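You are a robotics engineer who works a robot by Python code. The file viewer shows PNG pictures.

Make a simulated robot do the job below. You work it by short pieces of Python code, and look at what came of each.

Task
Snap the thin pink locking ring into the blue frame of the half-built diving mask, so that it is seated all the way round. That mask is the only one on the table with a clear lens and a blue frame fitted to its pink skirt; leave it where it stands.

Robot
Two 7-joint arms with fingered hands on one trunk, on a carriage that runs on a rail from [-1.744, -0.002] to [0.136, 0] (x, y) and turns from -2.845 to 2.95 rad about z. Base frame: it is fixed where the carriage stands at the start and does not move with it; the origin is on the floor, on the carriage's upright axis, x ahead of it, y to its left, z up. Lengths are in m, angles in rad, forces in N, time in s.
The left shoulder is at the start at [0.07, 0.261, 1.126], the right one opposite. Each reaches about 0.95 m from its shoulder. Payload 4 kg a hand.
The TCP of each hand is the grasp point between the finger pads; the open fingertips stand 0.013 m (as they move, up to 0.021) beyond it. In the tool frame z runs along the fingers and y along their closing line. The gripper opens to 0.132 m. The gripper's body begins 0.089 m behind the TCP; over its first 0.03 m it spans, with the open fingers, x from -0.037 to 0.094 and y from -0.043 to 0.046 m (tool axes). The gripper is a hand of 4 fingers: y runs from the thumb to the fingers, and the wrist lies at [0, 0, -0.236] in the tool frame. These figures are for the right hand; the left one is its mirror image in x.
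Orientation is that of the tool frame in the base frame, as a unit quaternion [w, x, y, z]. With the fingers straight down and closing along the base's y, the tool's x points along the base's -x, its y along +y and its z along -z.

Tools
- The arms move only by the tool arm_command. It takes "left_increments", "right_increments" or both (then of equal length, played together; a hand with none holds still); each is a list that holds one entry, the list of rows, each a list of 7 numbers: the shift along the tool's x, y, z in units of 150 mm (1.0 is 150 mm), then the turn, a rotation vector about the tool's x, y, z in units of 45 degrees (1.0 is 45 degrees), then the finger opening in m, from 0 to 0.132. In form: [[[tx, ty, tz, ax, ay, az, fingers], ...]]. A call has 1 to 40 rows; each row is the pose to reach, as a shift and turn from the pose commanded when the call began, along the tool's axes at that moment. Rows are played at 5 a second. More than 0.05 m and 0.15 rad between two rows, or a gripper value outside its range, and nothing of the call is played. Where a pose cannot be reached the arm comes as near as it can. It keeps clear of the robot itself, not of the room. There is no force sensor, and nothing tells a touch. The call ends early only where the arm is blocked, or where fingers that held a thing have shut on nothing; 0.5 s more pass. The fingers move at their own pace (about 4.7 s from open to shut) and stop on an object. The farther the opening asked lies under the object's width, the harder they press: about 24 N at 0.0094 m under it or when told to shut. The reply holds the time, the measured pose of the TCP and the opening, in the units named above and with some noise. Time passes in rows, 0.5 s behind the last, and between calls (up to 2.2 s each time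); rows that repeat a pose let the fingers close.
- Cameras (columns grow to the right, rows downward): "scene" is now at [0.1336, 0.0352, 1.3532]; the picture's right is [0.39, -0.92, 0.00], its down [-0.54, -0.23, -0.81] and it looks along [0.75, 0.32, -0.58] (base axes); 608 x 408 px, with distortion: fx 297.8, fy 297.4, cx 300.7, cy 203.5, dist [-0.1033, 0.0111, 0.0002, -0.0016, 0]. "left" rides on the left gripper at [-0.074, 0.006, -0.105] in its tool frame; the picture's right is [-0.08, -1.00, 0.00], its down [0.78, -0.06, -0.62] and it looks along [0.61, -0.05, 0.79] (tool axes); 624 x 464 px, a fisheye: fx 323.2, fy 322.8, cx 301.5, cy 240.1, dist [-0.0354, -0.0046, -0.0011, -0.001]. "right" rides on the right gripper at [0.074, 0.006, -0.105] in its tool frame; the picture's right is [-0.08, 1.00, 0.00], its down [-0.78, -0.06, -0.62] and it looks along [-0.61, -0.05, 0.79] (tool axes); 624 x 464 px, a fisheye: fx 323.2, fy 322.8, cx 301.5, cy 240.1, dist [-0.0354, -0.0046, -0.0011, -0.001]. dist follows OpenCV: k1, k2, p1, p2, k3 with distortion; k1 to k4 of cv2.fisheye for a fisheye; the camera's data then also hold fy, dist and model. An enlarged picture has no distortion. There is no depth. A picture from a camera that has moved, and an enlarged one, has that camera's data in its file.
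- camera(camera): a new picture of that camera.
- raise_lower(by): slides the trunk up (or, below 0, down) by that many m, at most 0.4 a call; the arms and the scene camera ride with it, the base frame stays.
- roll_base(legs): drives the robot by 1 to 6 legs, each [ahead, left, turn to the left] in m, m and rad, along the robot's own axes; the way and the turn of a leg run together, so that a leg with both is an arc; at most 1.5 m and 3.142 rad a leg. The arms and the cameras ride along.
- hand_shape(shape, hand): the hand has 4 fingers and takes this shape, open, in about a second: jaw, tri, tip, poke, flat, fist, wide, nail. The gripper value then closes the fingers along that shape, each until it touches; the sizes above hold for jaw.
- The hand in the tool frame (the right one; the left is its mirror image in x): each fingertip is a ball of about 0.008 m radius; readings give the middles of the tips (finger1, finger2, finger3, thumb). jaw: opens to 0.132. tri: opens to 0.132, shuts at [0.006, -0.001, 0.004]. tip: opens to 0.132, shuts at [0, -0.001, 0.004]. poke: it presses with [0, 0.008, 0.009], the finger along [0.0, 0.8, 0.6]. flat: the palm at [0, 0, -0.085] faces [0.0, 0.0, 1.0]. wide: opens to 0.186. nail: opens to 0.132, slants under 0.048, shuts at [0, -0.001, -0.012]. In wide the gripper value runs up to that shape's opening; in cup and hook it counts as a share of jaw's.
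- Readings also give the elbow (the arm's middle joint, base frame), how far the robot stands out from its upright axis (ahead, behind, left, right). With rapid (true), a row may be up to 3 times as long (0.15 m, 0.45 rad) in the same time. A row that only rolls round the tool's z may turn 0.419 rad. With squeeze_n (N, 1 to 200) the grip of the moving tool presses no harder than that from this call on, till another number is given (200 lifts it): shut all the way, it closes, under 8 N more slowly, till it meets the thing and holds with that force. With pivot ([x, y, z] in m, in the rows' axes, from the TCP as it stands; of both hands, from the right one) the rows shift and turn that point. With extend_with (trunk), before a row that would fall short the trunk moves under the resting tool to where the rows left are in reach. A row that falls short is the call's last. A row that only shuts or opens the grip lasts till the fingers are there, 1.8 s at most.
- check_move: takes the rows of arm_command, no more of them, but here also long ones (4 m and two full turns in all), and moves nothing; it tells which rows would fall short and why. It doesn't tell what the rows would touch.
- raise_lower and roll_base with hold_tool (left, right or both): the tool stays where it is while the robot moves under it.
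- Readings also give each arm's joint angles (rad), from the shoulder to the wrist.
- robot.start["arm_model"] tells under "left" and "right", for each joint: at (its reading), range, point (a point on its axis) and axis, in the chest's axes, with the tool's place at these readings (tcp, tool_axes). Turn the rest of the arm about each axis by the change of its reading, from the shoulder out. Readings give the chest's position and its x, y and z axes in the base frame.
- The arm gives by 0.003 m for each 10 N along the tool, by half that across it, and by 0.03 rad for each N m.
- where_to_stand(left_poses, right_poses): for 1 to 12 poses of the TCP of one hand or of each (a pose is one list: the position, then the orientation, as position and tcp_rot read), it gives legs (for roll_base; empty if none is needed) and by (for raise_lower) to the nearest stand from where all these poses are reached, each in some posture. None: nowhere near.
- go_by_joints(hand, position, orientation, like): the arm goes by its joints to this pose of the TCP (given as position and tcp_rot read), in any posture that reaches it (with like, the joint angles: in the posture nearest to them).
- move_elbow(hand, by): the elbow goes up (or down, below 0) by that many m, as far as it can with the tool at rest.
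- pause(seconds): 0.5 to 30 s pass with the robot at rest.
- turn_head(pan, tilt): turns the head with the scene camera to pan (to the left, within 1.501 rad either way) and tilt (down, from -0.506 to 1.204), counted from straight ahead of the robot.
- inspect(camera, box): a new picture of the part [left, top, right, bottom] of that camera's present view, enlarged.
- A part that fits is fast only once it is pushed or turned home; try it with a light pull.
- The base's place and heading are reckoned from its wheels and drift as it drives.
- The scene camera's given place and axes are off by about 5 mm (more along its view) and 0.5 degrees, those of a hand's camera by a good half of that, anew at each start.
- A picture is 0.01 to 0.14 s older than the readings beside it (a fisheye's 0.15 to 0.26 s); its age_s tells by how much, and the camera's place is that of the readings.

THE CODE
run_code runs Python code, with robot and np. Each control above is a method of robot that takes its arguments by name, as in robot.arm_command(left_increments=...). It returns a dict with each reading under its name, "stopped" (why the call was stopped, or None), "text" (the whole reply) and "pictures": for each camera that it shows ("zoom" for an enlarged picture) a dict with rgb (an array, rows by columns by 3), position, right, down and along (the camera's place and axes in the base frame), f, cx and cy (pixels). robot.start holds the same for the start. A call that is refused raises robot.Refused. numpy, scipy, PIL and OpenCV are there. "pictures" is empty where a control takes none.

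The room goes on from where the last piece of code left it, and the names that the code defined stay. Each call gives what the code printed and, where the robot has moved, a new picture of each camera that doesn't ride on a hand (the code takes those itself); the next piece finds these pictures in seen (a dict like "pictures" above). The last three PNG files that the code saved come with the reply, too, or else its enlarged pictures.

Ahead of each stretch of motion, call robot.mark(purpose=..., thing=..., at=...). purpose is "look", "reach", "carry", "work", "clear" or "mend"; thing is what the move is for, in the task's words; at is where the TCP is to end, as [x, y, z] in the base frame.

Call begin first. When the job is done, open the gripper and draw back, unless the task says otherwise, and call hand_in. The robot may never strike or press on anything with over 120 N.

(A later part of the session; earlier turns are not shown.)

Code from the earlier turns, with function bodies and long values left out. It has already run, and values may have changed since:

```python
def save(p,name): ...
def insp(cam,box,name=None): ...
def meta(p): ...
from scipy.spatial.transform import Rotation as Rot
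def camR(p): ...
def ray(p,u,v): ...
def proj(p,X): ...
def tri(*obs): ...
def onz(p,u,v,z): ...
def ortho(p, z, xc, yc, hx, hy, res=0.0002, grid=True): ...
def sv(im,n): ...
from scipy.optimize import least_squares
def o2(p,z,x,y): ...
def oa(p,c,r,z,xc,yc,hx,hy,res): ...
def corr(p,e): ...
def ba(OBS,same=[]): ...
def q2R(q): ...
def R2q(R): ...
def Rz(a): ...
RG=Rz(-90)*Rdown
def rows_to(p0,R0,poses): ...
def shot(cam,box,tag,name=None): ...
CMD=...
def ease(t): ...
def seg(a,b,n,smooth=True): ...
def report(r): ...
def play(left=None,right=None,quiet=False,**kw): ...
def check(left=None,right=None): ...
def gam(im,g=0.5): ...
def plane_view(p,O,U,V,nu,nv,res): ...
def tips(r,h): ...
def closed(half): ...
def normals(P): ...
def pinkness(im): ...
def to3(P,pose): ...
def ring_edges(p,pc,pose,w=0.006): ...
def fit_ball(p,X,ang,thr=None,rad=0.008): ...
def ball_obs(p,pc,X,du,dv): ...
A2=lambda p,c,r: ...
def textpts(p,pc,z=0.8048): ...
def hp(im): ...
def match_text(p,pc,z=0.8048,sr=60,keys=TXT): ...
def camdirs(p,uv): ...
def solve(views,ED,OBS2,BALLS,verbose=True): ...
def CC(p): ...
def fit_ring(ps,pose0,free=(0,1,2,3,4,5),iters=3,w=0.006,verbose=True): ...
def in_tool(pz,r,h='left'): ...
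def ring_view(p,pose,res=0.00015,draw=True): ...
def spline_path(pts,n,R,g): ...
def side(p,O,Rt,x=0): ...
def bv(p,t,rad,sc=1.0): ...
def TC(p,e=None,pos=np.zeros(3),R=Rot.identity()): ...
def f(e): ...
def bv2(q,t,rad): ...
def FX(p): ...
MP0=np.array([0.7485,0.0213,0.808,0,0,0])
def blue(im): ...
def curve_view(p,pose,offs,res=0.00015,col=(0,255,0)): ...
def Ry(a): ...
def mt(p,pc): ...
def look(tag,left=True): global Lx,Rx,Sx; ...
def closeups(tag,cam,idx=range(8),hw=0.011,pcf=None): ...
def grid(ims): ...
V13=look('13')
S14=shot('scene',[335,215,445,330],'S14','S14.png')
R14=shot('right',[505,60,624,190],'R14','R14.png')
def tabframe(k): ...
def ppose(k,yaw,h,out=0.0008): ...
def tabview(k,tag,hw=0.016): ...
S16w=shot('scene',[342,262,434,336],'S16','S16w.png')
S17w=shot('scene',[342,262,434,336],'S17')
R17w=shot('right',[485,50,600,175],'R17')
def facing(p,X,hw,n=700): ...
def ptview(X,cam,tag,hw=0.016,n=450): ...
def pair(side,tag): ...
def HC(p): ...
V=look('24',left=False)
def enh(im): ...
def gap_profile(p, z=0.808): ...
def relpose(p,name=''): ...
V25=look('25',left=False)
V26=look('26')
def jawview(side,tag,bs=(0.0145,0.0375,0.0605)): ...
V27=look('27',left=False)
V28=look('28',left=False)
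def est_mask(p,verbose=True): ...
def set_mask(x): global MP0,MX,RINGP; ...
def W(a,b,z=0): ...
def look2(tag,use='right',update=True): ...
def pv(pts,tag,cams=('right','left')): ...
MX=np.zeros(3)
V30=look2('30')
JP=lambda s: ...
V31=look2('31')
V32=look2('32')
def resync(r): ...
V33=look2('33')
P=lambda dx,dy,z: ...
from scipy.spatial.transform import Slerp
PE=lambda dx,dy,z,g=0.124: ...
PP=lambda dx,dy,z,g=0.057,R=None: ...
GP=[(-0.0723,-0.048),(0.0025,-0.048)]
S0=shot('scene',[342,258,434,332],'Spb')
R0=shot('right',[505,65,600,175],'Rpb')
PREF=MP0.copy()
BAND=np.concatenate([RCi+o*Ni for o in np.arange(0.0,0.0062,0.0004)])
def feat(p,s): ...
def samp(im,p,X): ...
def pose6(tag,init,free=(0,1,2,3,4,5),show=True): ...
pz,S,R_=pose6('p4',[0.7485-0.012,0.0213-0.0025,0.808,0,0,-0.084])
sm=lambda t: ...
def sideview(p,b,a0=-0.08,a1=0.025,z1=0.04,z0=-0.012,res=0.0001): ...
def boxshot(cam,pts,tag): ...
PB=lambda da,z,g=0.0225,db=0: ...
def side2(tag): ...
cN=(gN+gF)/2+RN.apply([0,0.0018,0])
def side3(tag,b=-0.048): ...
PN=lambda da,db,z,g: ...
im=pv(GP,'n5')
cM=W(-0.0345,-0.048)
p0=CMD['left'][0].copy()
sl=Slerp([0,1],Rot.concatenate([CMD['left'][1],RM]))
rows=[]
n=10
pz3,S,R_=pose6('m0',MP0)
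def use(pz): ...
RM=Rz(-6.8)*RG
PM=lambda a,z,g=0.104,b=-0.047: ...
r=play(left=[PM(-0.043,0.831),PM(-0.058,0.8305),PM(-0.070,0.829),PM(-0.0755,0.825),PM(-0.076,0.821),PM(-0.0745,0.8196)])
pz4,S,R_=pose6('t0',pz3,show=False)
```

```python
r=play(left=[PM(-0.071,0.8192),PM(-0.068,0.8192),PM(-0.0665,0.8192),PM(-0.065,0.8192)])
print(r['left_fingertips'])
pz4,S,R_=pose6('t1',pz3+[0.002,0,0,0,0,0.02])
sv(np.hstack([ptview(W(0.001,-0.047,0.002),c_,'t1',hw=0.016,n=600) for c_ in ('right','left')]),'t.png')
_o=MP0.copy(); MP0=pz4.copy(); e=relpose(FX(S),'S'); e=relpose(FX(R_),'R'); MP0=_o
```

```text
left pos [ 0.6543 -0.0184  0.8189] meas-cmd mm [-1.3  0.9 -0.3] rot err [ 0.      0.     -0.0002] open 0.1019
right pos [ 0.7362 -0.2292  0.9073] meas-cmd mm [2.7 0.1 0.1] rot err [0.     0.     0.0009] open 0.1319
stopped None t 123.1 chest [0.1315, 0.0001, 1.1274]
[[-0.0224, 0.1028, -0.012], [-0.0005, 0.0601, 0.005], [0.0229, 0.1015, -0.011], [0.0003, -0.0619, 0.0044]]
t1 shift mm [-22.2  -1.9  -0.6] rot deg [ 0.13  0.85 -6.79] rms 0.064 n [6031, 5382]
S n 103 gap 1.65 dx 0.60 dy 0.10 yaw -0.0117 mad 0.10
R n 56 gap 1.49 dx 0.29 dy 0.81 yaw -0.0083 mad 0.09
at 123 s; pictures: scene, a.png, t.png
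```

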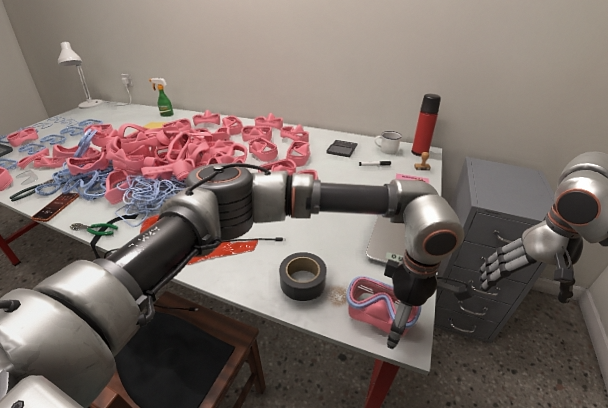

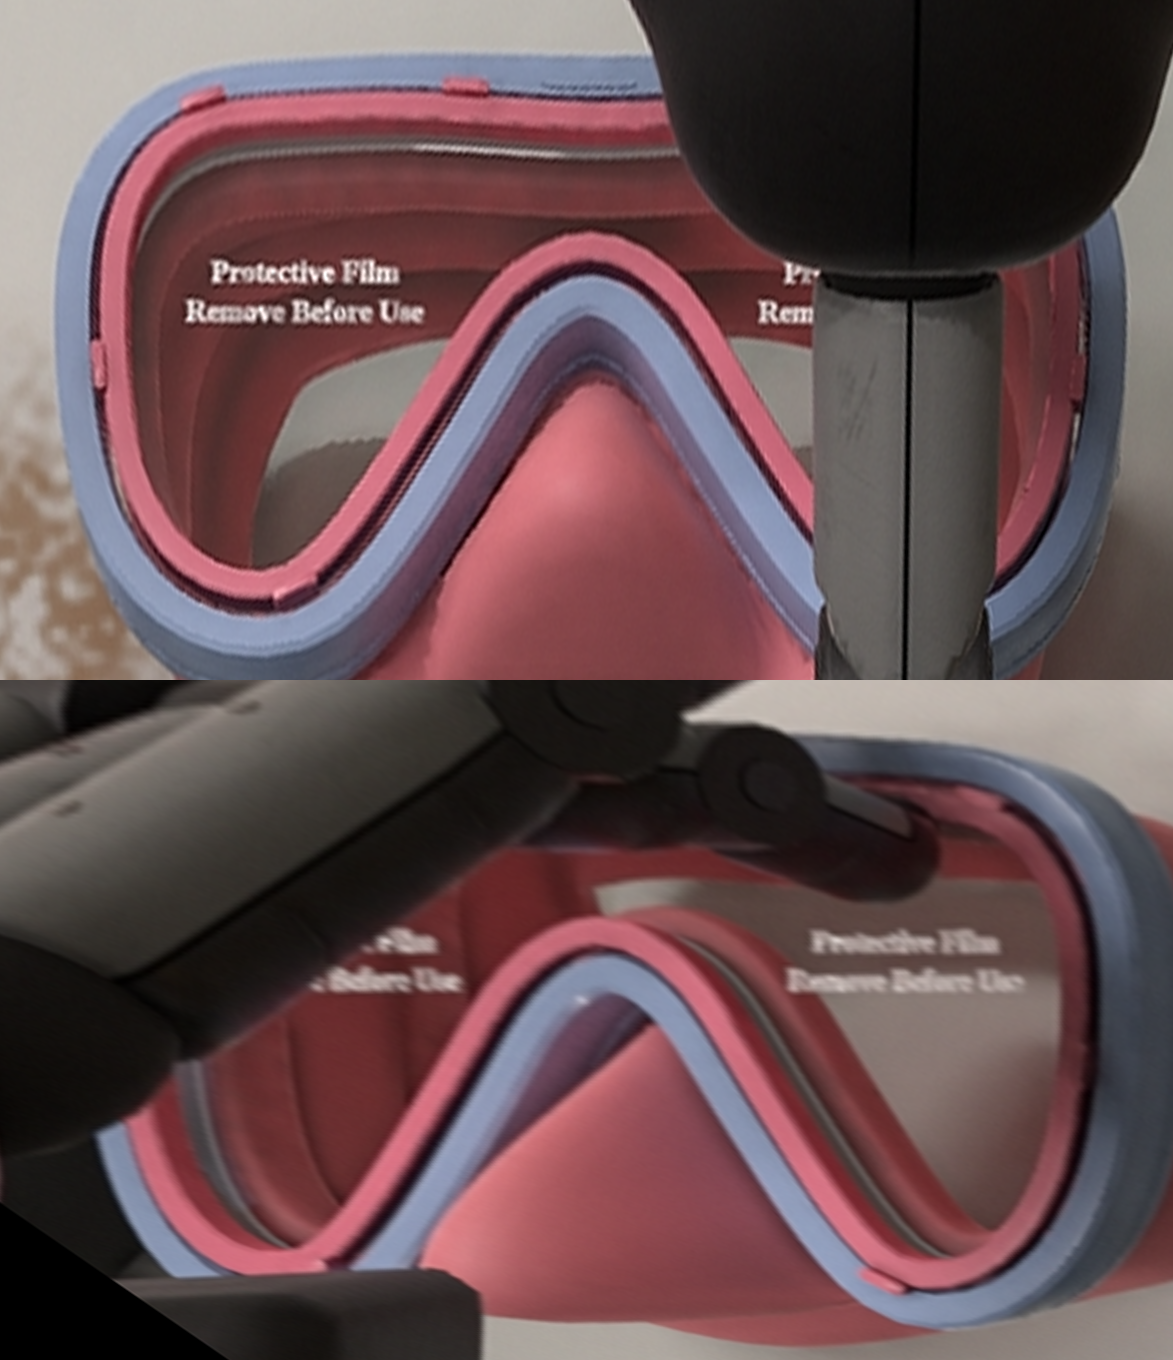

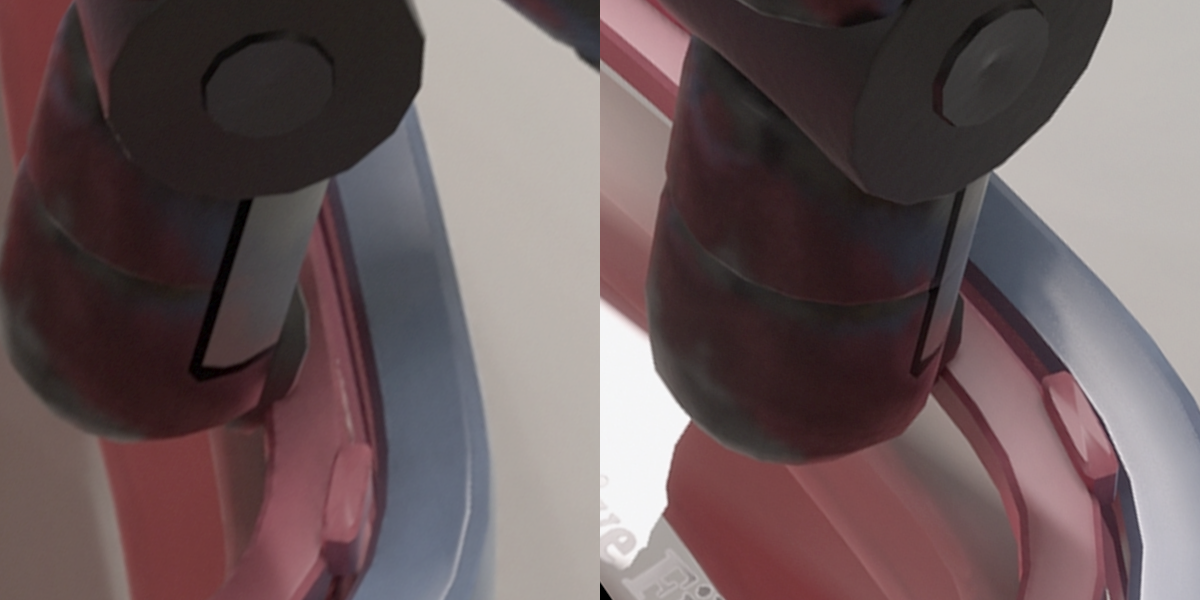

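```python
r=play(left=[PM(-0.0638,0.8182),PM(-0.0622,0.8174)])
pz4,S,R_=pose6('t2',pz4+[0.002,0,-0.001,0,0.02,0.01])
sv(np.hstack([ptview(W(0.003,-0.047,0.002),c_,'t2',hw=0.016,n=600) for c_ in ('right','left')]),'t.png')
_o=MP0.copy(); MP0=pz4.copy(); e=relpose(FX(S),'S'); e=relpose(FX(R_),'R'); MP0=_o
```

```text
left pos [ 0.6588 -0.0198  0.8165] meas-cmd mm [ 0.5 -0.2 -0.9] rot err [ 0.      0.     -0.0002] open 0.1019
right pos [ 0.7363 -0.2291  0.9073] meas-cmd mm [2.8 0.2 0.1] rot err [0.     0.     0.0009] open 0.1319
stopped None t 123.8 chest [0.1315, 0.0002, 1.1274]
t2 shift mm [-19.2  -2.5  -1.9] rot deg [ 0.42  4.19 -6.91] rms 0.065 n [6033, 5169]
S n 103 gap 1.56 dx 0.70 dy 0.10 yaw -0.0108 mad 0.10
R n 49 gap 1.66 dx 0.35 dy 0.84 yaw -0.0166 mad 0.11
at 124 s; pictures: scene, a.png, t.png
```

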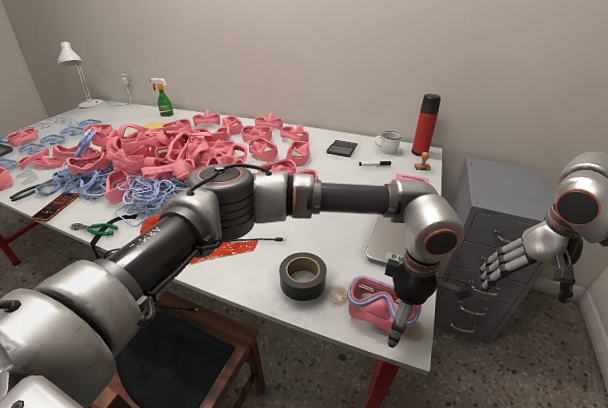

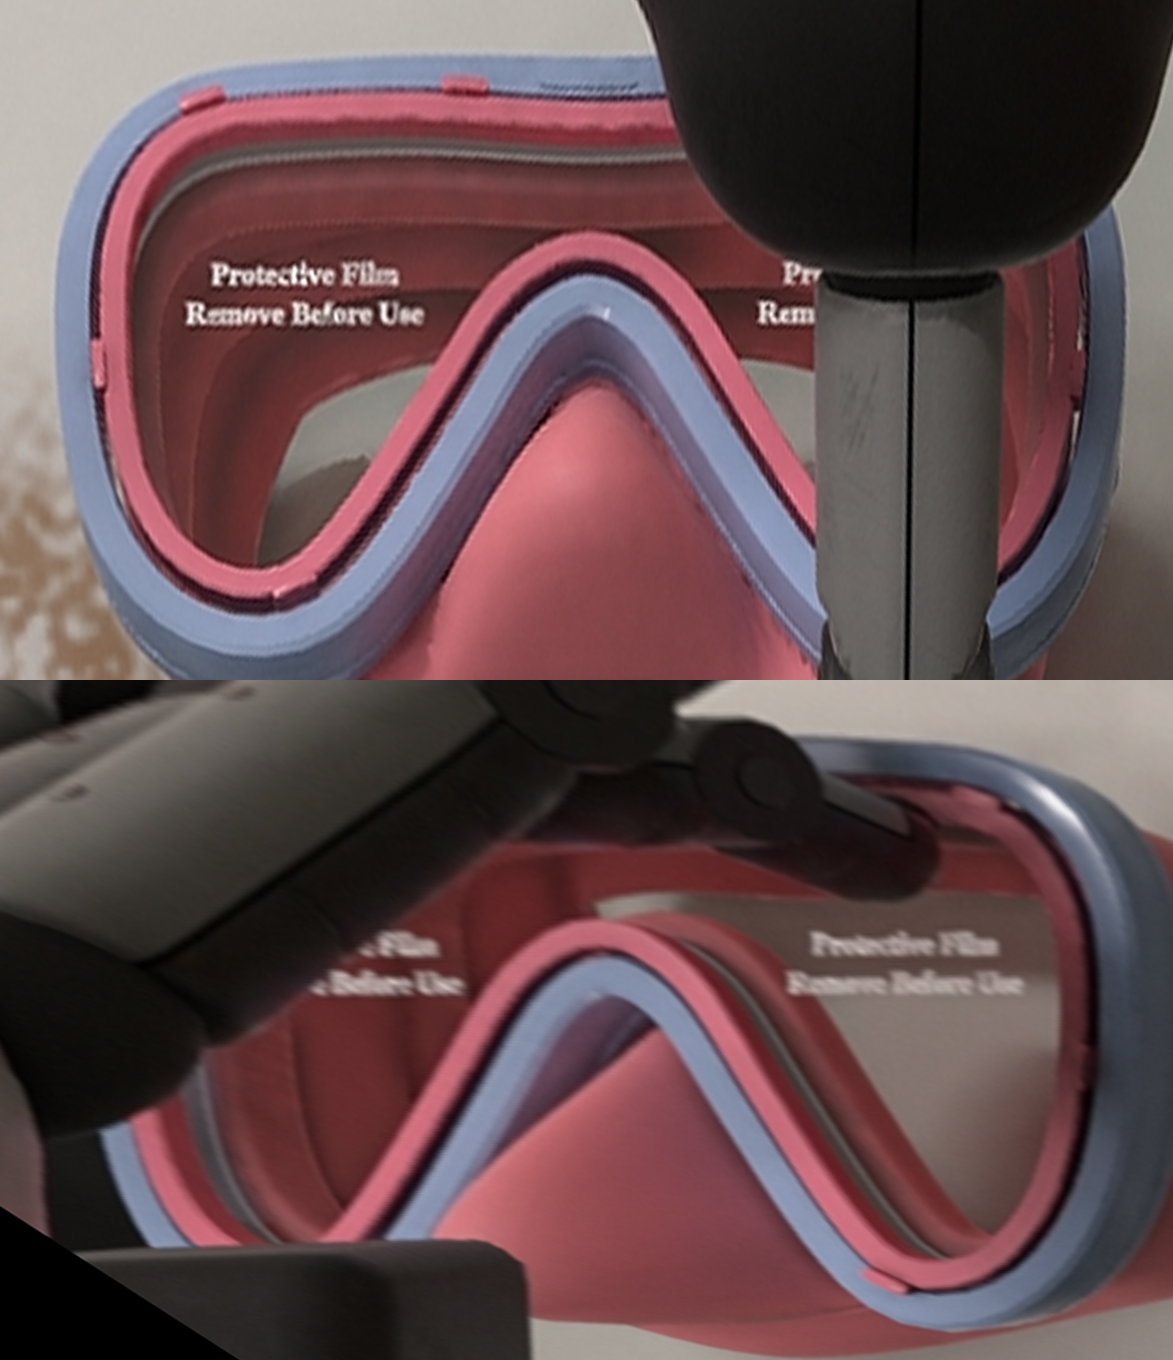

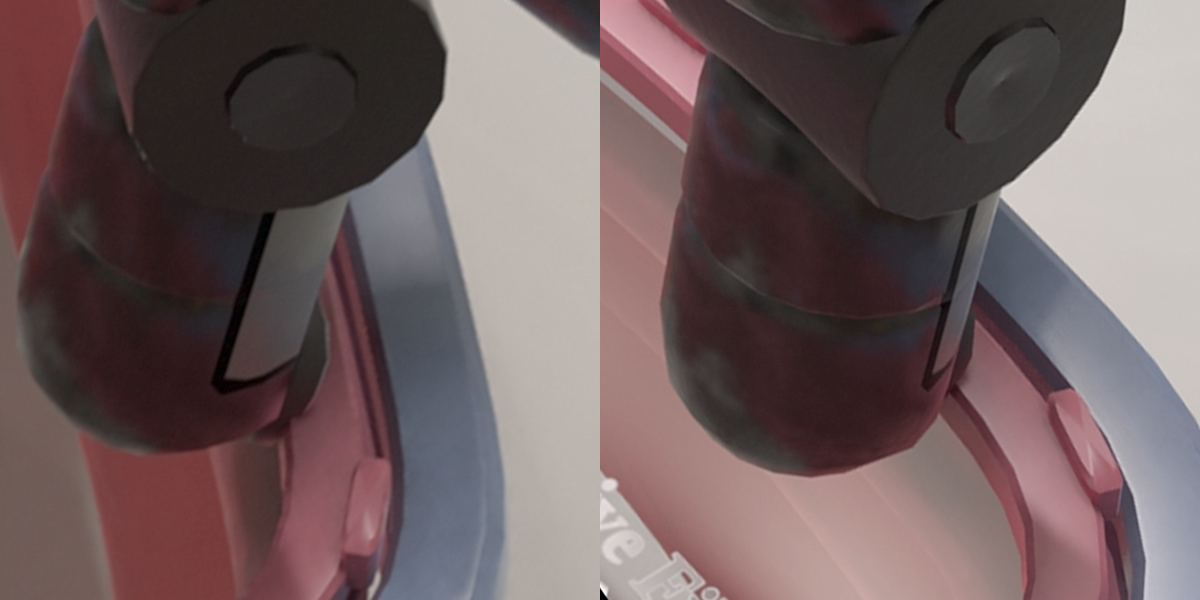

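```python
found={}
def scan(n,v,d=0):
    if isinstance(v,dict) and 'rgb' in v and 'shot' in v: found.setdefault(id(v),(n,v))
    elif d<2 and isinstance(v,(list,tuple)) and len(v)<200:
        for i,x in enumerate(v): scan(f'{n}[{i}]',x,d+1)
    elif d<2 and isinstance(v,dict) and len(v)<200:
        for k,x in v.items(): scan(f'{n}[{k!r}]',x,d+1)
for k,v in list(globals().items()):
    if k not in ('found','__builtins__'): scan(k,v)
for n,v in found.values(): print(n,v['cam'],v['shot'],round(v['f']),np.round(v['position'],3))
```

```text
z0 scene S0 1090 [0.134 0.035 1.353]
z1 scene S0 1935 [0.134 0.035 1.353]
z2 scene S0 2150 [0.134 0.035 1.353]
L0 left L0 323 [0.682 0.288 1.13 ]
R0 right Rpb 328 [ 0.662 -0.222  1.014]
S0 scene Spb 1533 [0.264 0.034 1.353]
Lm left L0 372 [0.682 0.288 1.13 ]
Lr left L0 851 [0.682 0.288 1.13 ]
Rm right R0 560 [ 0.532 -0.218  1.012]
La left L0 1492 [0.682 0.288 1.13 ]
Lb left L0 974 [0.682 0.288 1.13 ]
Lc left L0 398 [0.682 0.288 1.13 ]
Lr2 left L0 729 [0.682 0.288 1.13 ]
Ra right R0 1260 [ 0.532 -0.218  1.012]
Rb right R0 1481 [ 0.532 -0.218  1.012]
zh scene S0 1501 [0.134 0.035 1.353]
zr scene S0 1157 [0.134 0.035 1.353]
zs scene S0 2357 [0.134 0.035 1.353]
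zc scene S0 2417 [0.134 0.035 1.353]
Lco left L0 1262 [0.682 0.288 1.13 ]
Rco right R0 2139 [ 0.532 -0.218  1.012]
Ls left L0 1248 [0.682 0.288 1.13 ]
A left Le0a 946 [0.79  0.024 0.948]
B left Le0b 950 [0.79  0.024 0.948]
C left Le0c 491 [0.79  0.024 0.948]
L1 left L1 323 [0.812 0.284 1.13 ]
L1r left L1 944 [0.812 0.284 1.13 ]
L1m left L1 916 [0.812 0.284 1.13 ]
R1m right R1 326 [ 0.661 -0.221  1.013]
S1r scene S1 1982 [0.263 0.034 1.353]
S1m scene S1 1885 [0.263 0.034 1.353]
L2 left L2 323 [0.748 0.149 0.934]
S2 scene S2 1328 [0.264 0.034 1.353]
R2 right R2 316 [ 0.66  -0.222  1.012]
L2f left L2 1350 [0.748 0.149 0.934]
L2t left L2 1202 [0.748 0.149 0.934]
L2r left L2 557 [0.748 0.149 0.934]
q left L5 2328 [0.756 0.08  0.969]
_ scene Sp4w 977 [0.265 0.034 1.353]
L3 left L3 323 [0.754 0.148 0.925]
L3r left L3 505 [0.754 0.148 0.925]
S3 scene S3 1493 [0.265 0.034 1.353]
L3f left L3 940 [0.754 0.148 0.925]
L4 left L4 323 [0.767 0.148 0.908]
L4r left L4 447 [0.767 0.148 0.908]
S4 scene S4 1493 [0.265 0.034 1.353]
L5 left L5 323 [0.756 0.08  0.969]
L5r left L5 425 [0.756 0.08  0.969]
S5 scene S5 1622 [0.265 0.033 1.353]
R5 right R5 669 [ 0.662 -0.223  1.011]
S5r scene S5 1493 [0.265 0.033 1.353]
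L5g left L5 1153 [0.756 0.08  0.969]
d left L5 2328 [0.756 0.08  0.969]
e1 right R5 2235 [ 0.662 -0.223  1.011]
e2 scene S5 3202 [0.265 0.033 1.353]
S5h scene S5 1848 [0.265 0.033 1.353]
L6r left L6 492 [0.769 0.148 0.912]
S6 scene S6 1493 [0.265 0.034 1.353]
L6f left L6 2328 [0.769 0.148 0.912]
L6t left L6 2057 [0.769 0.148 0.912]
S6z scene S6 2412 [0.265 0.034 1.353]
L7r left L7 457 [0.768 0.148 0.899]
L7z left L7 1140 [0.768 0.148 0.899]
S7 scene S7 1493 [0.264 0.034 1.353]
L8r left L8 457 [0.77  0.148 0.913]
L8z left L8 1140 [0.77  0.148 0.913]
S8 scene S8 1493 [0.265 0.034 1.353]
L9r left L9 419 [ 0.745 -0.053  0.921]
S9 scene S9 1622 [0.265 0.034 1.353]
R9 right R9 669 [ 0.662 -0.223  1.012]
L10 left L10 419 [ 0.753 -0.052  0.911]
S10 scene S10 1622 [0.265 0.034 1.353]
R10 right R10 669 [ 0.662 -0.223  1.012]
L11 left L11 419 [ 0.755 -0.054  0.912]
S11 scene S11 1622 [0.265 0.034 1.353]
R11 right R11 669 [ 0.662 -0.223  1.012]
Sx scene S29 1622 [0.264 0.034 1.353]
Rx right R29 669 [ 0.661 -0.223  1.013]
Lx left L26 419 [ 0.722 -0.017  0.931]
V12[0] left L12 419 [ 0.754 -0.054  0.91 ]
V12[1] scene S12 1622 [0.265 0.034 1.353]
V12[2] right R12 669 [ 0.662 -0.223  1.012]
V13[0] left L13 419 [ 0.754 -0.054  0.91 ]
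V13[1] scene S13 1622 [0.265 0.034 1.353]
V13[2] right R13 669 [ 0.662 -0.223  1.012]
L14 left L14 323 [ 0.705 -0.096  0.968]
S14 scene S14 1006 [0.265 0.034 1.353]
R14 right R14 318 [ 0.662 -0.223  1.012]
V[0] left L22 419 [ 0.733 -0.001  0.931]
V[1] scene S24 1622 [0.262 0.034 1.353]
V[2] right R24 669 [ 0.659 -0.222  1.014]
V16[1] scene S16 1622 [0.264 0.034 1.353]
V16[2] right R16 669 [ 0.662 -0.223  1.012]
S16w scene S16 1527 [0.264 0.034 1.353]
R16w right R16 327 [ 0.662 -0.223  1.012]
S17w scene S17 1527 [0.264 0.034 1.353]
R17w right R17 327 [ 0.662 -0.223  1.012]
Rf right R17 912 [ 0.662 -0.223  1.012]
V25[1] scene S25 1622 [0.265 0.034 1.353]
V25[2] right R25 669 [ 0.66  -0.222  1.012]
V26[1] scene S26 1622 [0.265 0.034 1.353]
V26[2] right R26 669 [ 0.66  -0.221  1.012]
V27[1] scene S27 1622 [0.261 0.034 1.353]
V27[2] right R27 669 [ 0.659 -0.223  1.013]
V28[1] scene S28 1622 [0.264 0.034 1.353]
V28[2] right R28 669 [ 0.661 -0.223  1.013]
V30[0] scene S30 1533 [0.265 0.034 1.353]
V30[1] right R30 328 [ 0.661 -0.223  1.013]
V31[0] scene S31 1533 [0.26  0.034 1.353]
V31[1] right R31 328 [ 0.657 -0.221  1.014]
V32[0] scene S32 1533 [0.264 0.034 1.353]
V32[1] right R32 328 [ 0.662 -0.222  1.013]
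V33[0] scene S33 1533 [0.265 0.034 1.353]
V33[1] right R33 328 [ 0.662 -0.222  1.013]
S scene St2 1451 [0.265 0.034 1.353]
R_ right Rt2 318 [ 0.662 -0.222  1.012]
pl left b0 622 [ 0.722 -0.053  0.923]
pr right b0 317 [ 0.657 -0.222  1.015]
at 124 s; pictures: none, as the robot has not moved
```

```python
P14=np.array([0.7485,0.0213,0.808,0,0,0])
x14=est_mask(R14); x16=est_mask(S16w); est_mask(S17w)
sv(np.vstack([gam(curve_view(FX(S14),P14,()),0.8),gam(curve_view(FX(S16w),P14,()),0.8),gam(curve_view(FX(S0),PREF,()),0.8)]),'c1.png')
sv(np.vstack([gam(curve_view(FX(R14),P14,()),0.8),gam(curve_view(FX(R0),PREF,()),0.8)]),'c2.png')
```

```text
right mask shift mm [ 0.1 -0.3] yaw deg -0.30 n 2
scene mask shift mm [-4.7  0.5] yaw deg 0.60 n 2
scene mask shift mm [ 0.2 -0.1] yaw deg -0.00 n 2
at 124 s; pictures: c2.png
```

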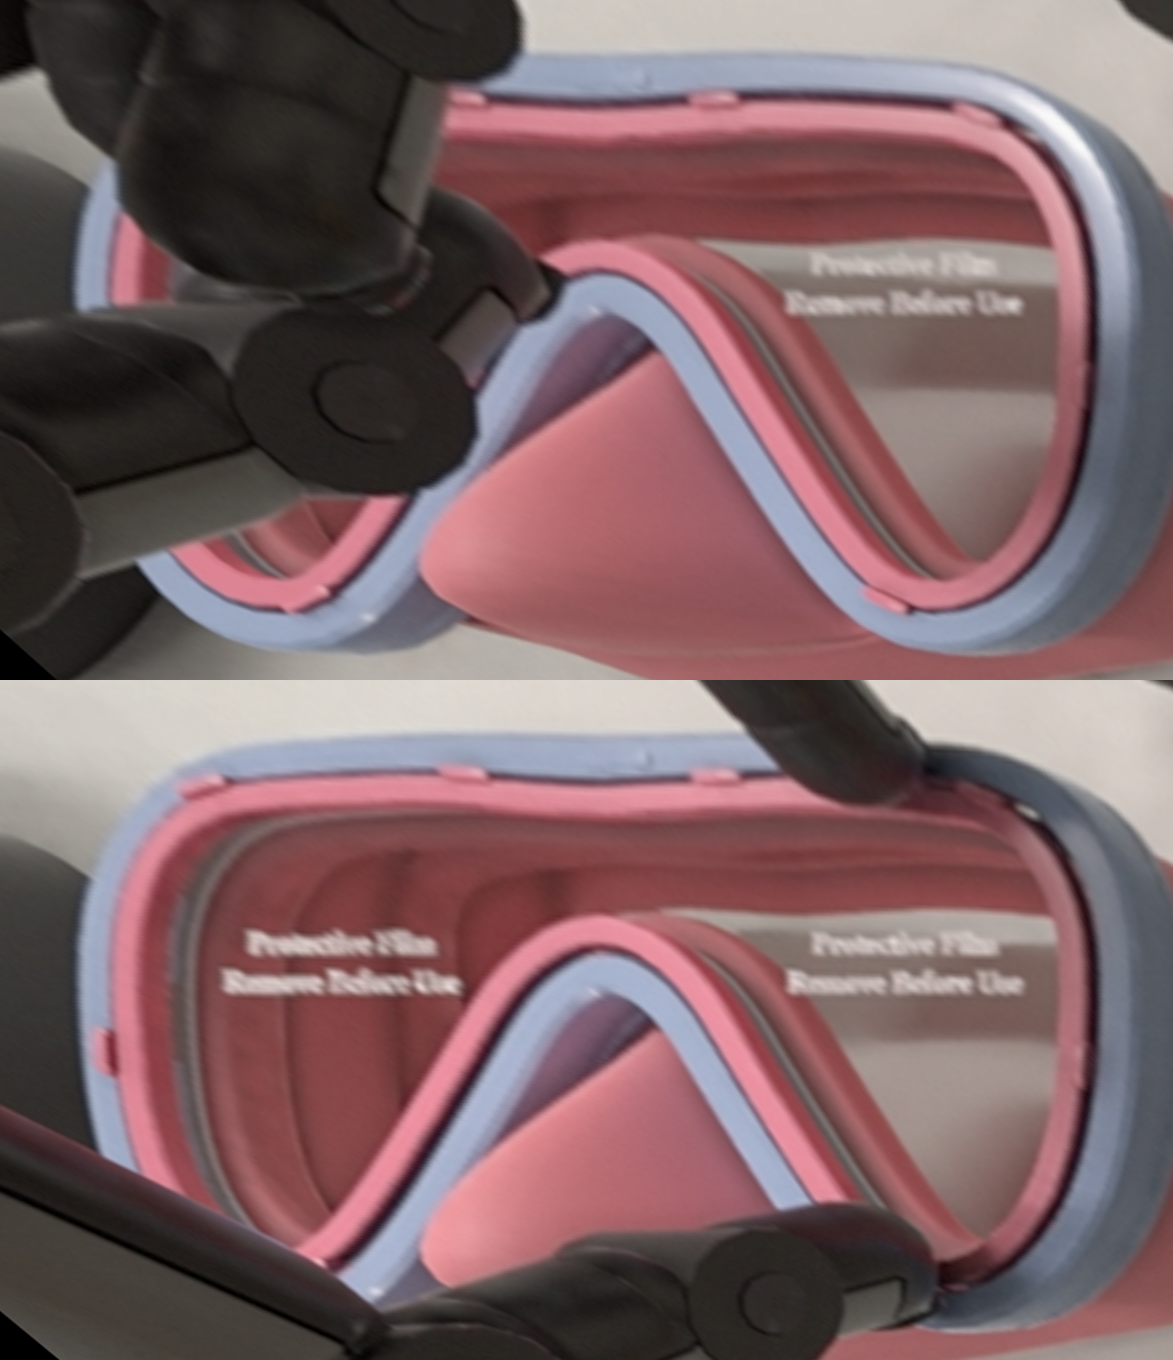

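```python
_mx=MX
def pose6p(S,R,init):
    pose=np.array(init,float)
    for s in (8,4,2,1.2):
        D=[]
        for ref,p in ((S0,S),(R0,R)):
            k=p['f']/ref['f'] if p['cam']=='scene' else 1
            fr,okr=feat(ref,s); fp,okp=feat(p,s*k); X=to3(BAND,PREF)
            m=samp(okr,FX(ref),X)>0.99
            if s<5: m&=samp(okp,FX(p),to3(BAND,pose))>0.99
            D.append((samp(fr,FX(ref),X)[m],fp,FX(p),BAND[m]))
        so=least_squares(lambda q:np.concatenate([samp(fp,pc,to3(B,q))-v for v,fp,pc,B in D]),pose,x_scale=np.array([.001]*3+[.02]*3),loss='soft_l1',f_scale=0.03); pose=so.x
    return pose
for s_,r_ in ((V13[1],V13[2]),(S14,R14),(S17w,R17w),(V[1],V[2]),(V25[1],V25[2]),(V26[1],V26[2]),(V27[1],V27[2]),(V28[1],V28[2]),(Sx,Rx),V30,V31,V32,V33,(S0,R0)):
    x=est_mask(s_,False)
    if x is None: x=est_mask(r_,False)
    if x is None: x=np.zeros(3)
    set_mask(x); print(np.round(x[:2],1),round(np.degrees(x[2]),2),end='  ')
    for p in (s_,r_):
        try: relpose(FX(p),p['shot'])
        except Exception as ex: print('fail')
set_mask(_mx)
```

```text
[-0.5  0.1] 0.06  S13 n 102 gap 1.66 dx -0.32 dy 0.03 yaw -0.0028 mad 0.05
R13 n 56 gap 1.49 dx -0.61 dy 0.60 yaw -0.0027 mad 0.05
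[0.1 0.1] 0.04  S14 n 119 gap 1.60 dx -0.22 dy 0.01 yaw -0.0021 mad 0.08
R14 n 59 gap 1.72 dx -0.46 dy 0.62 yaw -0.0036 mad 0.05
[ 0.2 -0.1] -0.0  S17 n 96 gap 1.61 dx -0.55 dy 0.06 yaw -0.0100 mad 0.06
R17 n 37 gap 1.83 dx -1.03 dy 0.36 yaw -0.0047 mad 0.06
[ 0.9 -0.1] 0.3  S24 n 114 gap 1.57 dx 0.60 dy -0.02 yaw -0.0078 mad 0.07
R24 n 44 gap 1.51 dx 0.33 dy 0.25 yaw -0.0126 mad 0.08
[ 1.1 -0. ] 0.6  S25 n 118 gap 1.61 dx 0.66 dy -0.00 yaw -0.0118 mad 0.06
R25 n 82 gap 1.61 dx 0.30 dy 0.74 yaw -0.0107 mad 0.07
[ 1.1 -0.1] 0.6  S26 n 110 gap 1.60 dx 0.64 dy -0.03 yaw -0.0105 mad 0.06
R26 n 72 gap 1.56 dx 0.31 dy 0.73 yaw -0.0128 mad 0.10
[1.  0.3] 0.6  S27 n 109 gap 1.58 dx 0.61 dy -0.03 yaw -0.0096 mad 0.06
R27 n 35 gap 1.51 dx 0.61 dy -0.12 yaw -0.0186 mad 0.07
[ 0.3 -0.2] 0.3  S28 n 107 gap 1.60 dx 0.60 dy -0.03 yaw -0.0099 mad 0.05
R28 n 61 gap 1.60 dx 0.33 dy 0.83 yaw -0.0153 mad 0.09
[-3.9 -1.6] -2.11  S29 n 108 gap 1.59 dx 0.59 dy -0.00 yaw -0.0094 mad 0.05
R29 n 66 gap 1.56 dx 0.33 dy 0.84 yaw -0.0161 mad 0.06
[-3.6 -1.7] -2.11  S30 n 111 gap 1.63 dx 0.60 dy 0.01 yaw -0.0108 mad 0.04
R30 n 69 gap 1.68 dx 0.26 dy 0.72 yaw -0.0162 mad 0.12
[-3.7 -1.4] -1.81  S31 n 107 gap 1.62 dx 0.59 dy -0.02 yaw -0.0101 mad 0.05
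R31 n 45 gap 1.66 dx 0.43 dy -0.15 yaw -0.0145 mad 0.05
[-2.9 -1.9] -2.11  S32 n 115 gap 1.61 dx 0.61 dy 0.01 yaw -0.0105 mad 0.07
R32 n 69 gap 1.68 dx 0.16 dy 0.64 yaw -0.0114 mad 0.07
[-2.7 -2. ] -2.11  S33 n 113 gap 1.59 dx 0.64 dy 0.03 yaw -0.0120 mad 0.10
R33 n 60 gap 1.60 dx 0.20 dy 0.56 yaw -0.0064 mad 0.06
[-2.4 -2.4] -2.25  Spb n 114 gap 1.65 dx 0.66 dy 0.08 yaw -0.0100 mad 0.07
Rpb n 67 gap 1.72 dx 0.20 dy 0.73 yaw -0.0066 mad 0.08
at 124 s; pictures: none, as the robot has not moved
```

```python
use(pz3)
robot.mark(purpose='reach',thing='thin pink locking ring',at=[float(v) for v in PM(-0.0795,0.8225,b=0)[0]])
rows=[PM(-0.066,0.8195),PM(-0.070,0.824,b=-0.045),PM(-0.074,0.8275,b=-0.036),PM(-0.077,0.829,b=-0.023),PM(-0.079,0.8285,b=-0.010),PM(-0.0795,0.826,b=-0.002),PM(-0.0795,0.8228,b=0)]
r=play(left=rows)
print(r['left_fingertips'])
pz4,S,R_=pose6('x0',pz3,show=False)
def apx(tag): sv(np.hstack([ptview(W(-0.0194,0,0.002),c_,tag,hw=0.018,n=500) for c_ in ('right','left','scene')]),'t.png')
apx('x0')
```

```text
left pos [0.645  0.0302 0.8229] meas-cmd mm [-1.7  1.1  0.1] rot err [ 0.0043  0.0012 -0.0002] open 0.1019
right pos [ 0.7363 -0.2292  0.9073] meas-cmd mm [2.8 0.1 0.1] rot err [-0.     -0.002  -0.0011] open 0.1319
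stopped None t 125.5 chest [0.1315, 0.0001, 1.1274]
[[-0.0224, 0.1028, -0.012], [-0.0005, 0.0601, 0.005], [0.0229, 0.1015, -0.011], [0.0003, -0.0619, 0.0044]]
x0 shift mm [-23.3  -1.7   0.1] rot deg [-0.1  -0.62 -6.89] rms 0.075 n [4828, 6732]
at 125 s; pictures: scene, t.png
```

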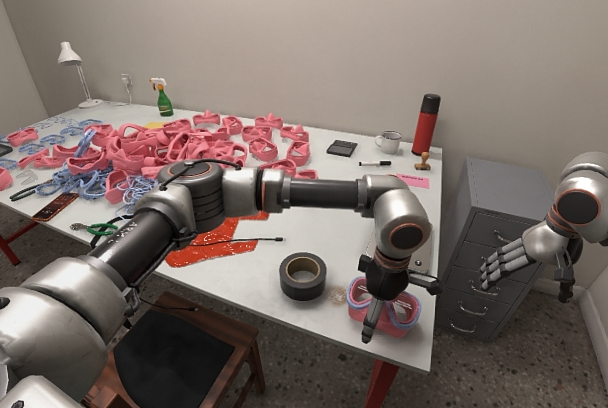

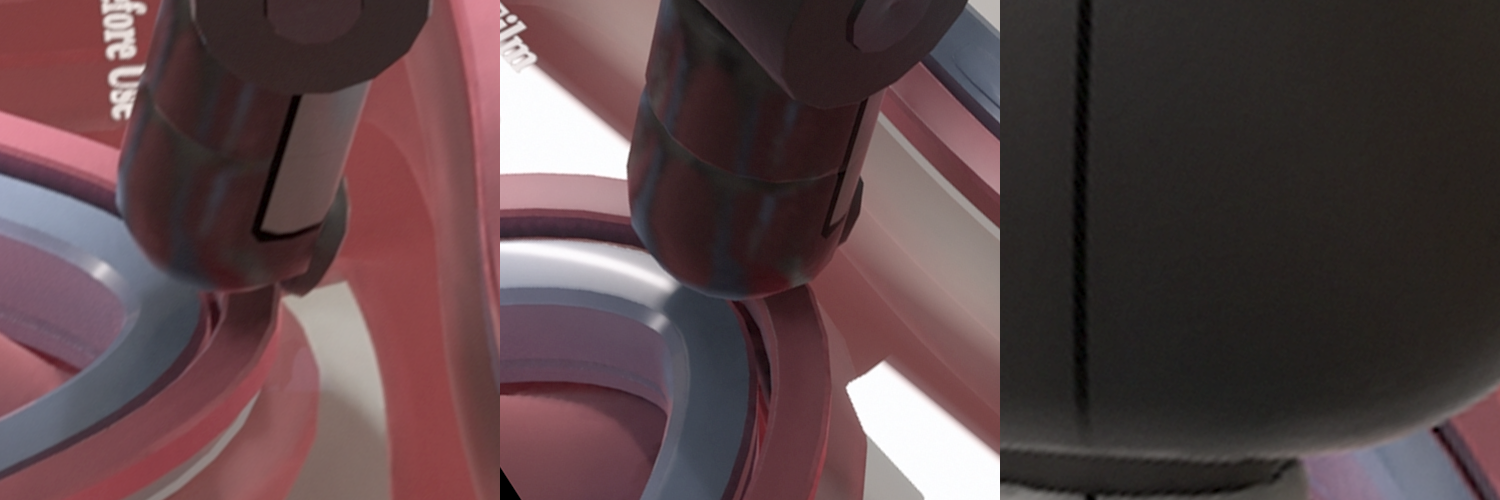

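```python
robot.mark(purpose='work',thing='thin pink locking ring',at=[float(v) for v in PM(-0.082,0.817,b=0)[0]])
r=play(left=[PM(-0.079,0.8205,b=-0.0005),PM(-0.080,0.8165,b=-0.0005),PM(-0.081,0.8125,b=-0.0003),PM(-0.082,0.809,b=0)])
print(r['left_fingertips'])
pz4,S,R_=pose6('x1',pz3,show=False); apx('x1')
```

```text
left pos [0.6454 0.0298 0.8134] meas-cmd mm [1.2 0.4 4.4] rot err [-0.0028 -0.0239 -0.0017] open 0.1096
right pos [ 0.7342 -0.2283  0.9085] meas-cmd mm [0.7 1.  1.3] rot err [0.     0.     0.0009] open 0.1319
stopped None t 126.7 chest [0.1301, -0.0, 1.1252]
[[-0.0224, 0.1028, -0.012], [0.0004, 0.0695, 0.0022], [0.0229, 0.1015, -0.011], [0.0, -0.0625, 0.0025]]
x1 shift mm [-12.3  -2.9  -6.6] rot deg [ 0.38 10.79 -7.18] rms 0.089 n [4605, 5917]
at 127 s; pictures: scene, t.png
```

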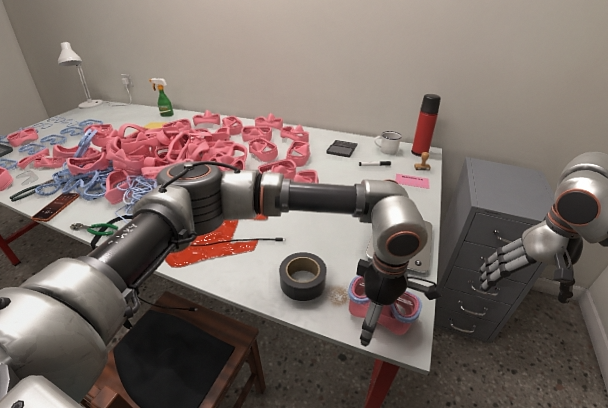

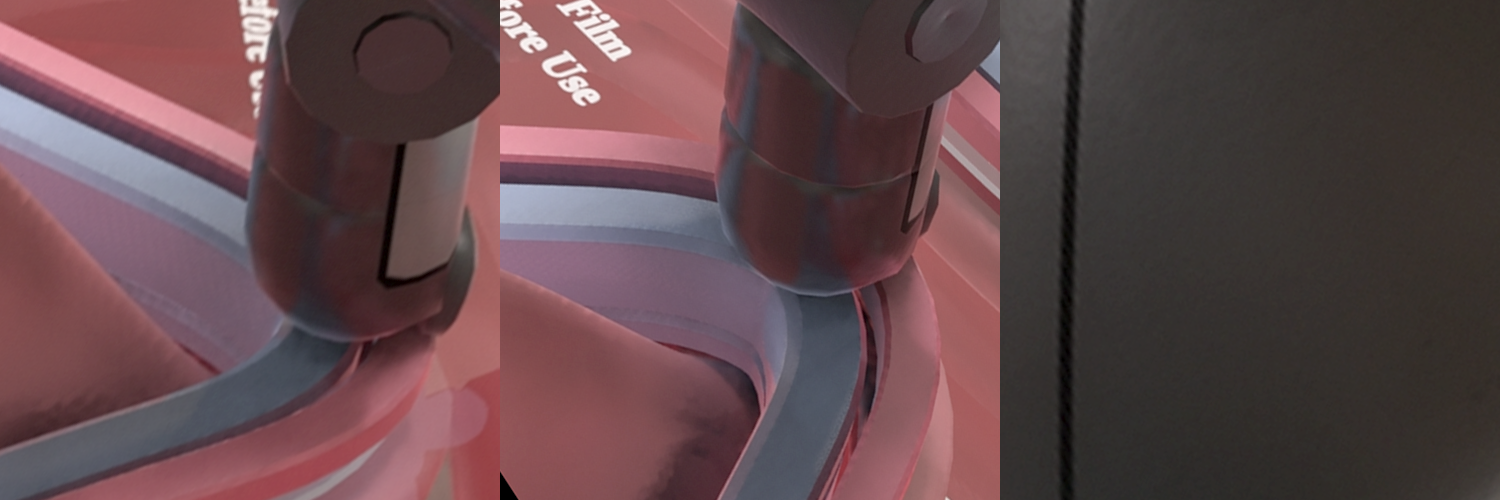

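```python
robot.mark(purpose='mend',thing='half-built diving mask',at=[float(v) for v in PM(-0.089,0.815,b=0)[0]])
r=play(left=[PM(-0.0845,0.809,b=0),PM(-0.087,0.809,b=0),PM(-0.0895,0.809,b=0)])
print(r['left_fingertips'])
pz4,S,R_=pose6('x2',pz3+[0.003,0,-0.001,0,0.04,0],show=False); apx('x2')
```

```text
left pos [0.6388 0.0284 0.8169] meas-cmd mm [ 2.  -1.9  7.9] rot err [-0.0068 -0.0435  0.0012] open 0.1072
right pos [ 0.7339 -0.2281  0.9088] meas-cmd mm [0.4 1.2 1.6] rot err [-0.     -0.002   0.0009] open 0.1319
stopped None t 127.8 chest [0.1289, -0.0005, 1.1266]
[[-0.0224, 0.1028, -0.012], [-0.0006, 0.0635, 0.005], [0.0229, 0.1015, -0.011], [0.0005, -0.0619, 0.0046]]
x2 shift mm [-23.7  -1.7   0.2] rot deg [-0.14 -1.5  -6.93] rms 0.088 n [4742, 5960]
at 128 s; pictures: scene, t.png
```

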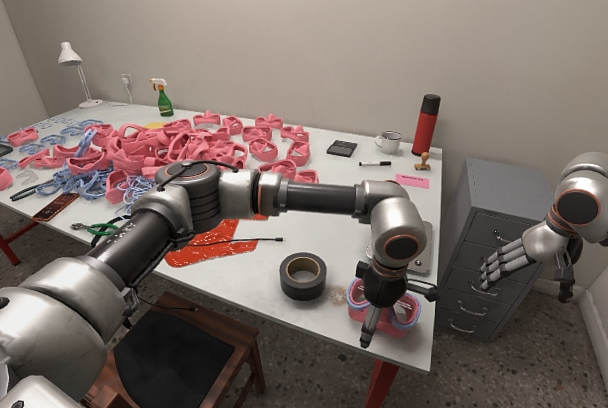

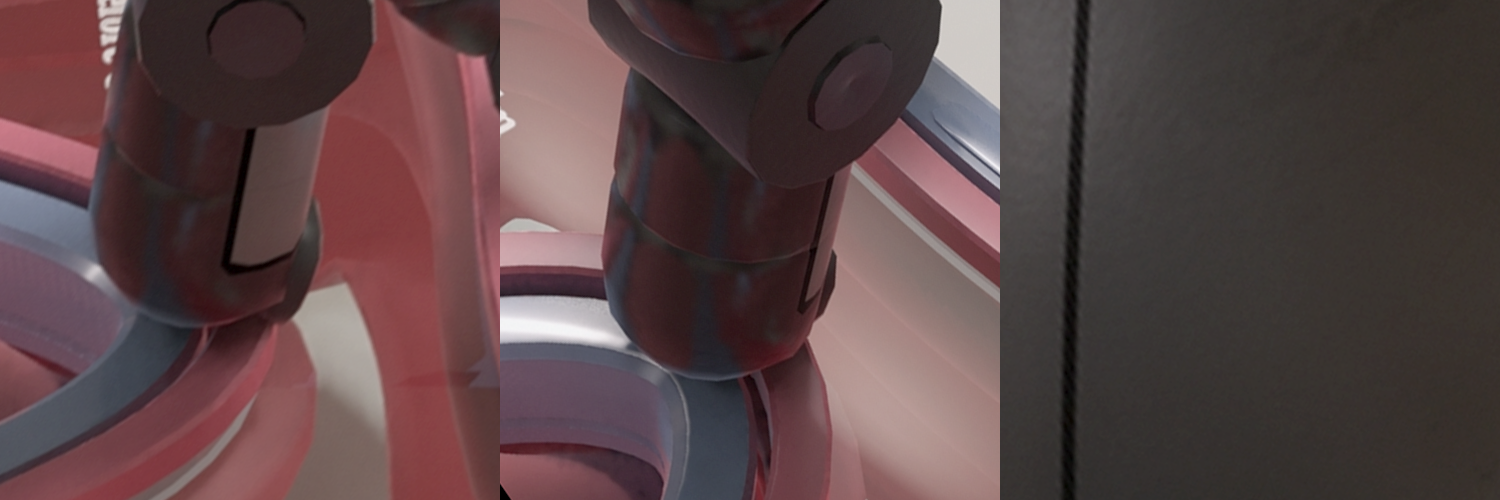

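```python
robot.mark(purpose='mend',thing='half-built diving mask',at=[float(v) for v in PM(-0.0345,0.806,b=-0.049)[0]])
rows=[PM(-0.0875,0.8125,b=0),PM(-0.085,0.8165,b=0),PM(-0.0828,0.8205,b=0),PM(-0.082,0.826,b=-0.001)]
n=7
for i in range(1,n+1):
    rows.append(PM(-0.082+0.0475*sm((i-0.5)/(n-0.5)),0.826+0.006*np.sin(np.pi*i/n)-0.002*i/n,0.110,b=-0.001-0.048*sm(i/(n-1))))
r=play(left=rows)
print(r['left_fingertips'])
pz4,S,R_=pose6('m1',pz3,show=False); use(pz4); e=relpose(FX(S),'S')
def frv(tag): sv(np.vstack([np.hstack([ptview(W(a,-0.049,-0.004),c_,tag,hw=0.024,n=500) for a in (-0.084,0.014)]) for c_ in ('right','left')]),'t.png')
frv('m1')
```

```text
left pos [ 0.6863 -0.0249  0.8232] meas-cmd mm [ 0.7 -0.1 -0.8] rot err [ 0.0043  0.0012 -0.0002] open 0.1078
right pos [ 0.7349 -0.2286  0.9065] meas-cmd mm [ 1.4  0.7 -0.7] rot err [0.     0.     0.0009] open 0.1319
stopped None t 130.4 chest [0.1302, -0.0006, 1.1255]
[[-0.0224, 0.1028, -0.012], [-0.0006, 0.0635, 0.005], [0.0229, 0.1015, -0.011], [0.0004, -0.0648, 0.0039]]
m1 shift mm [-50.5 -58.9  49.1] rot deg [  2.12 -35.72   0.91] rms 0.172 n [2280, 3541]
Traceback (most recent call last):
  File "code112", line 8, in <module>
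    pz4,S,R_=pose6('m1',pz3,show=False); use(pz4); e=relpose(FX(S),'S')
                                                     ~~~~~~~^^^^^^^^^^^
  File "code61", line 24, in relpose
    e=gap_profile(p); i=e[:,0].astype(int); N=normals(RC)[i]; Q=(RC[i]-[-0.03,0])*1000
                        ~^^^^^
IndexError: too many indices for array: array is 1-dimensional, but 2 were indexed
at 130 s; pictures: scene, 965_zoom.png, 966_zoom.png
```

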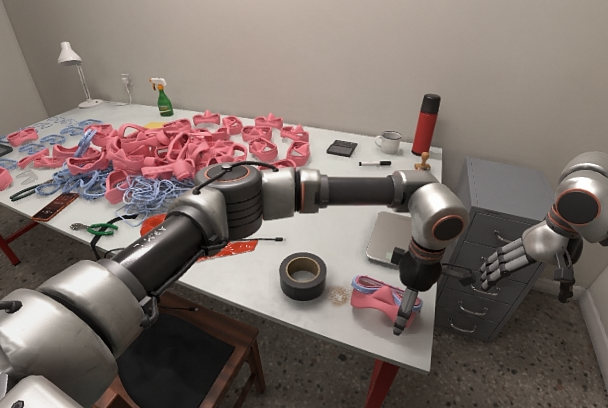

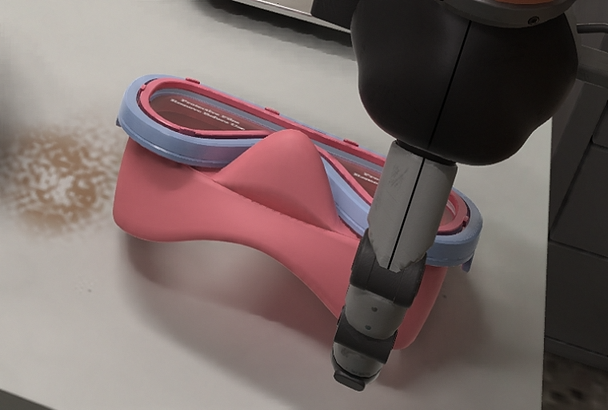

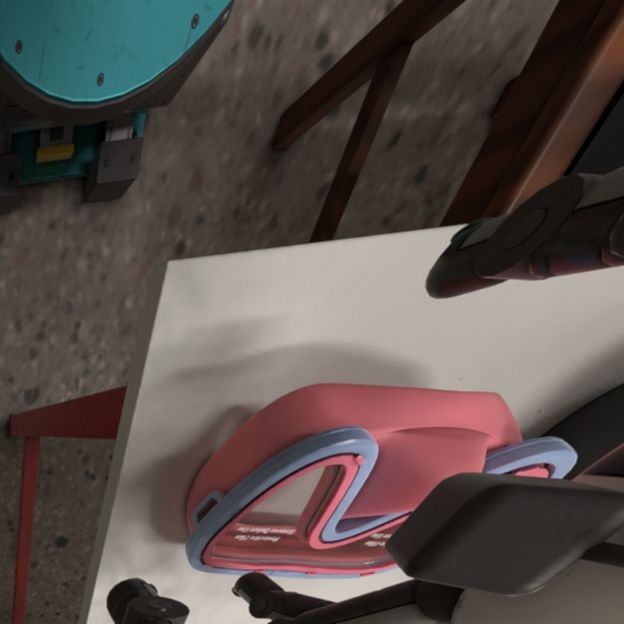

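```python
use(pz3)
def tilted(pz,deg,ap=-0.015,h=0.058):
    R0_=Rot.from_rotvec(pz[3:]); piv=pz[:3]+R0_.apply([ap,0,-h]); Rt=R0_*Rot.from_euler('y',deg,degrees=True)
    return np.r_[piv+Rt.apply([-ap,0,h]),Rt.as_rotvec()]
a_=shot('scene',[335,255,440,345],'Sm2','s.png'); b_=shot('right',[480,60,615,200],'Rm2','r.png'); c_=shot('left',None,'Lm2','l.png')
```

```text
at 131 s; pictures: s.png, r.png, l.png
```

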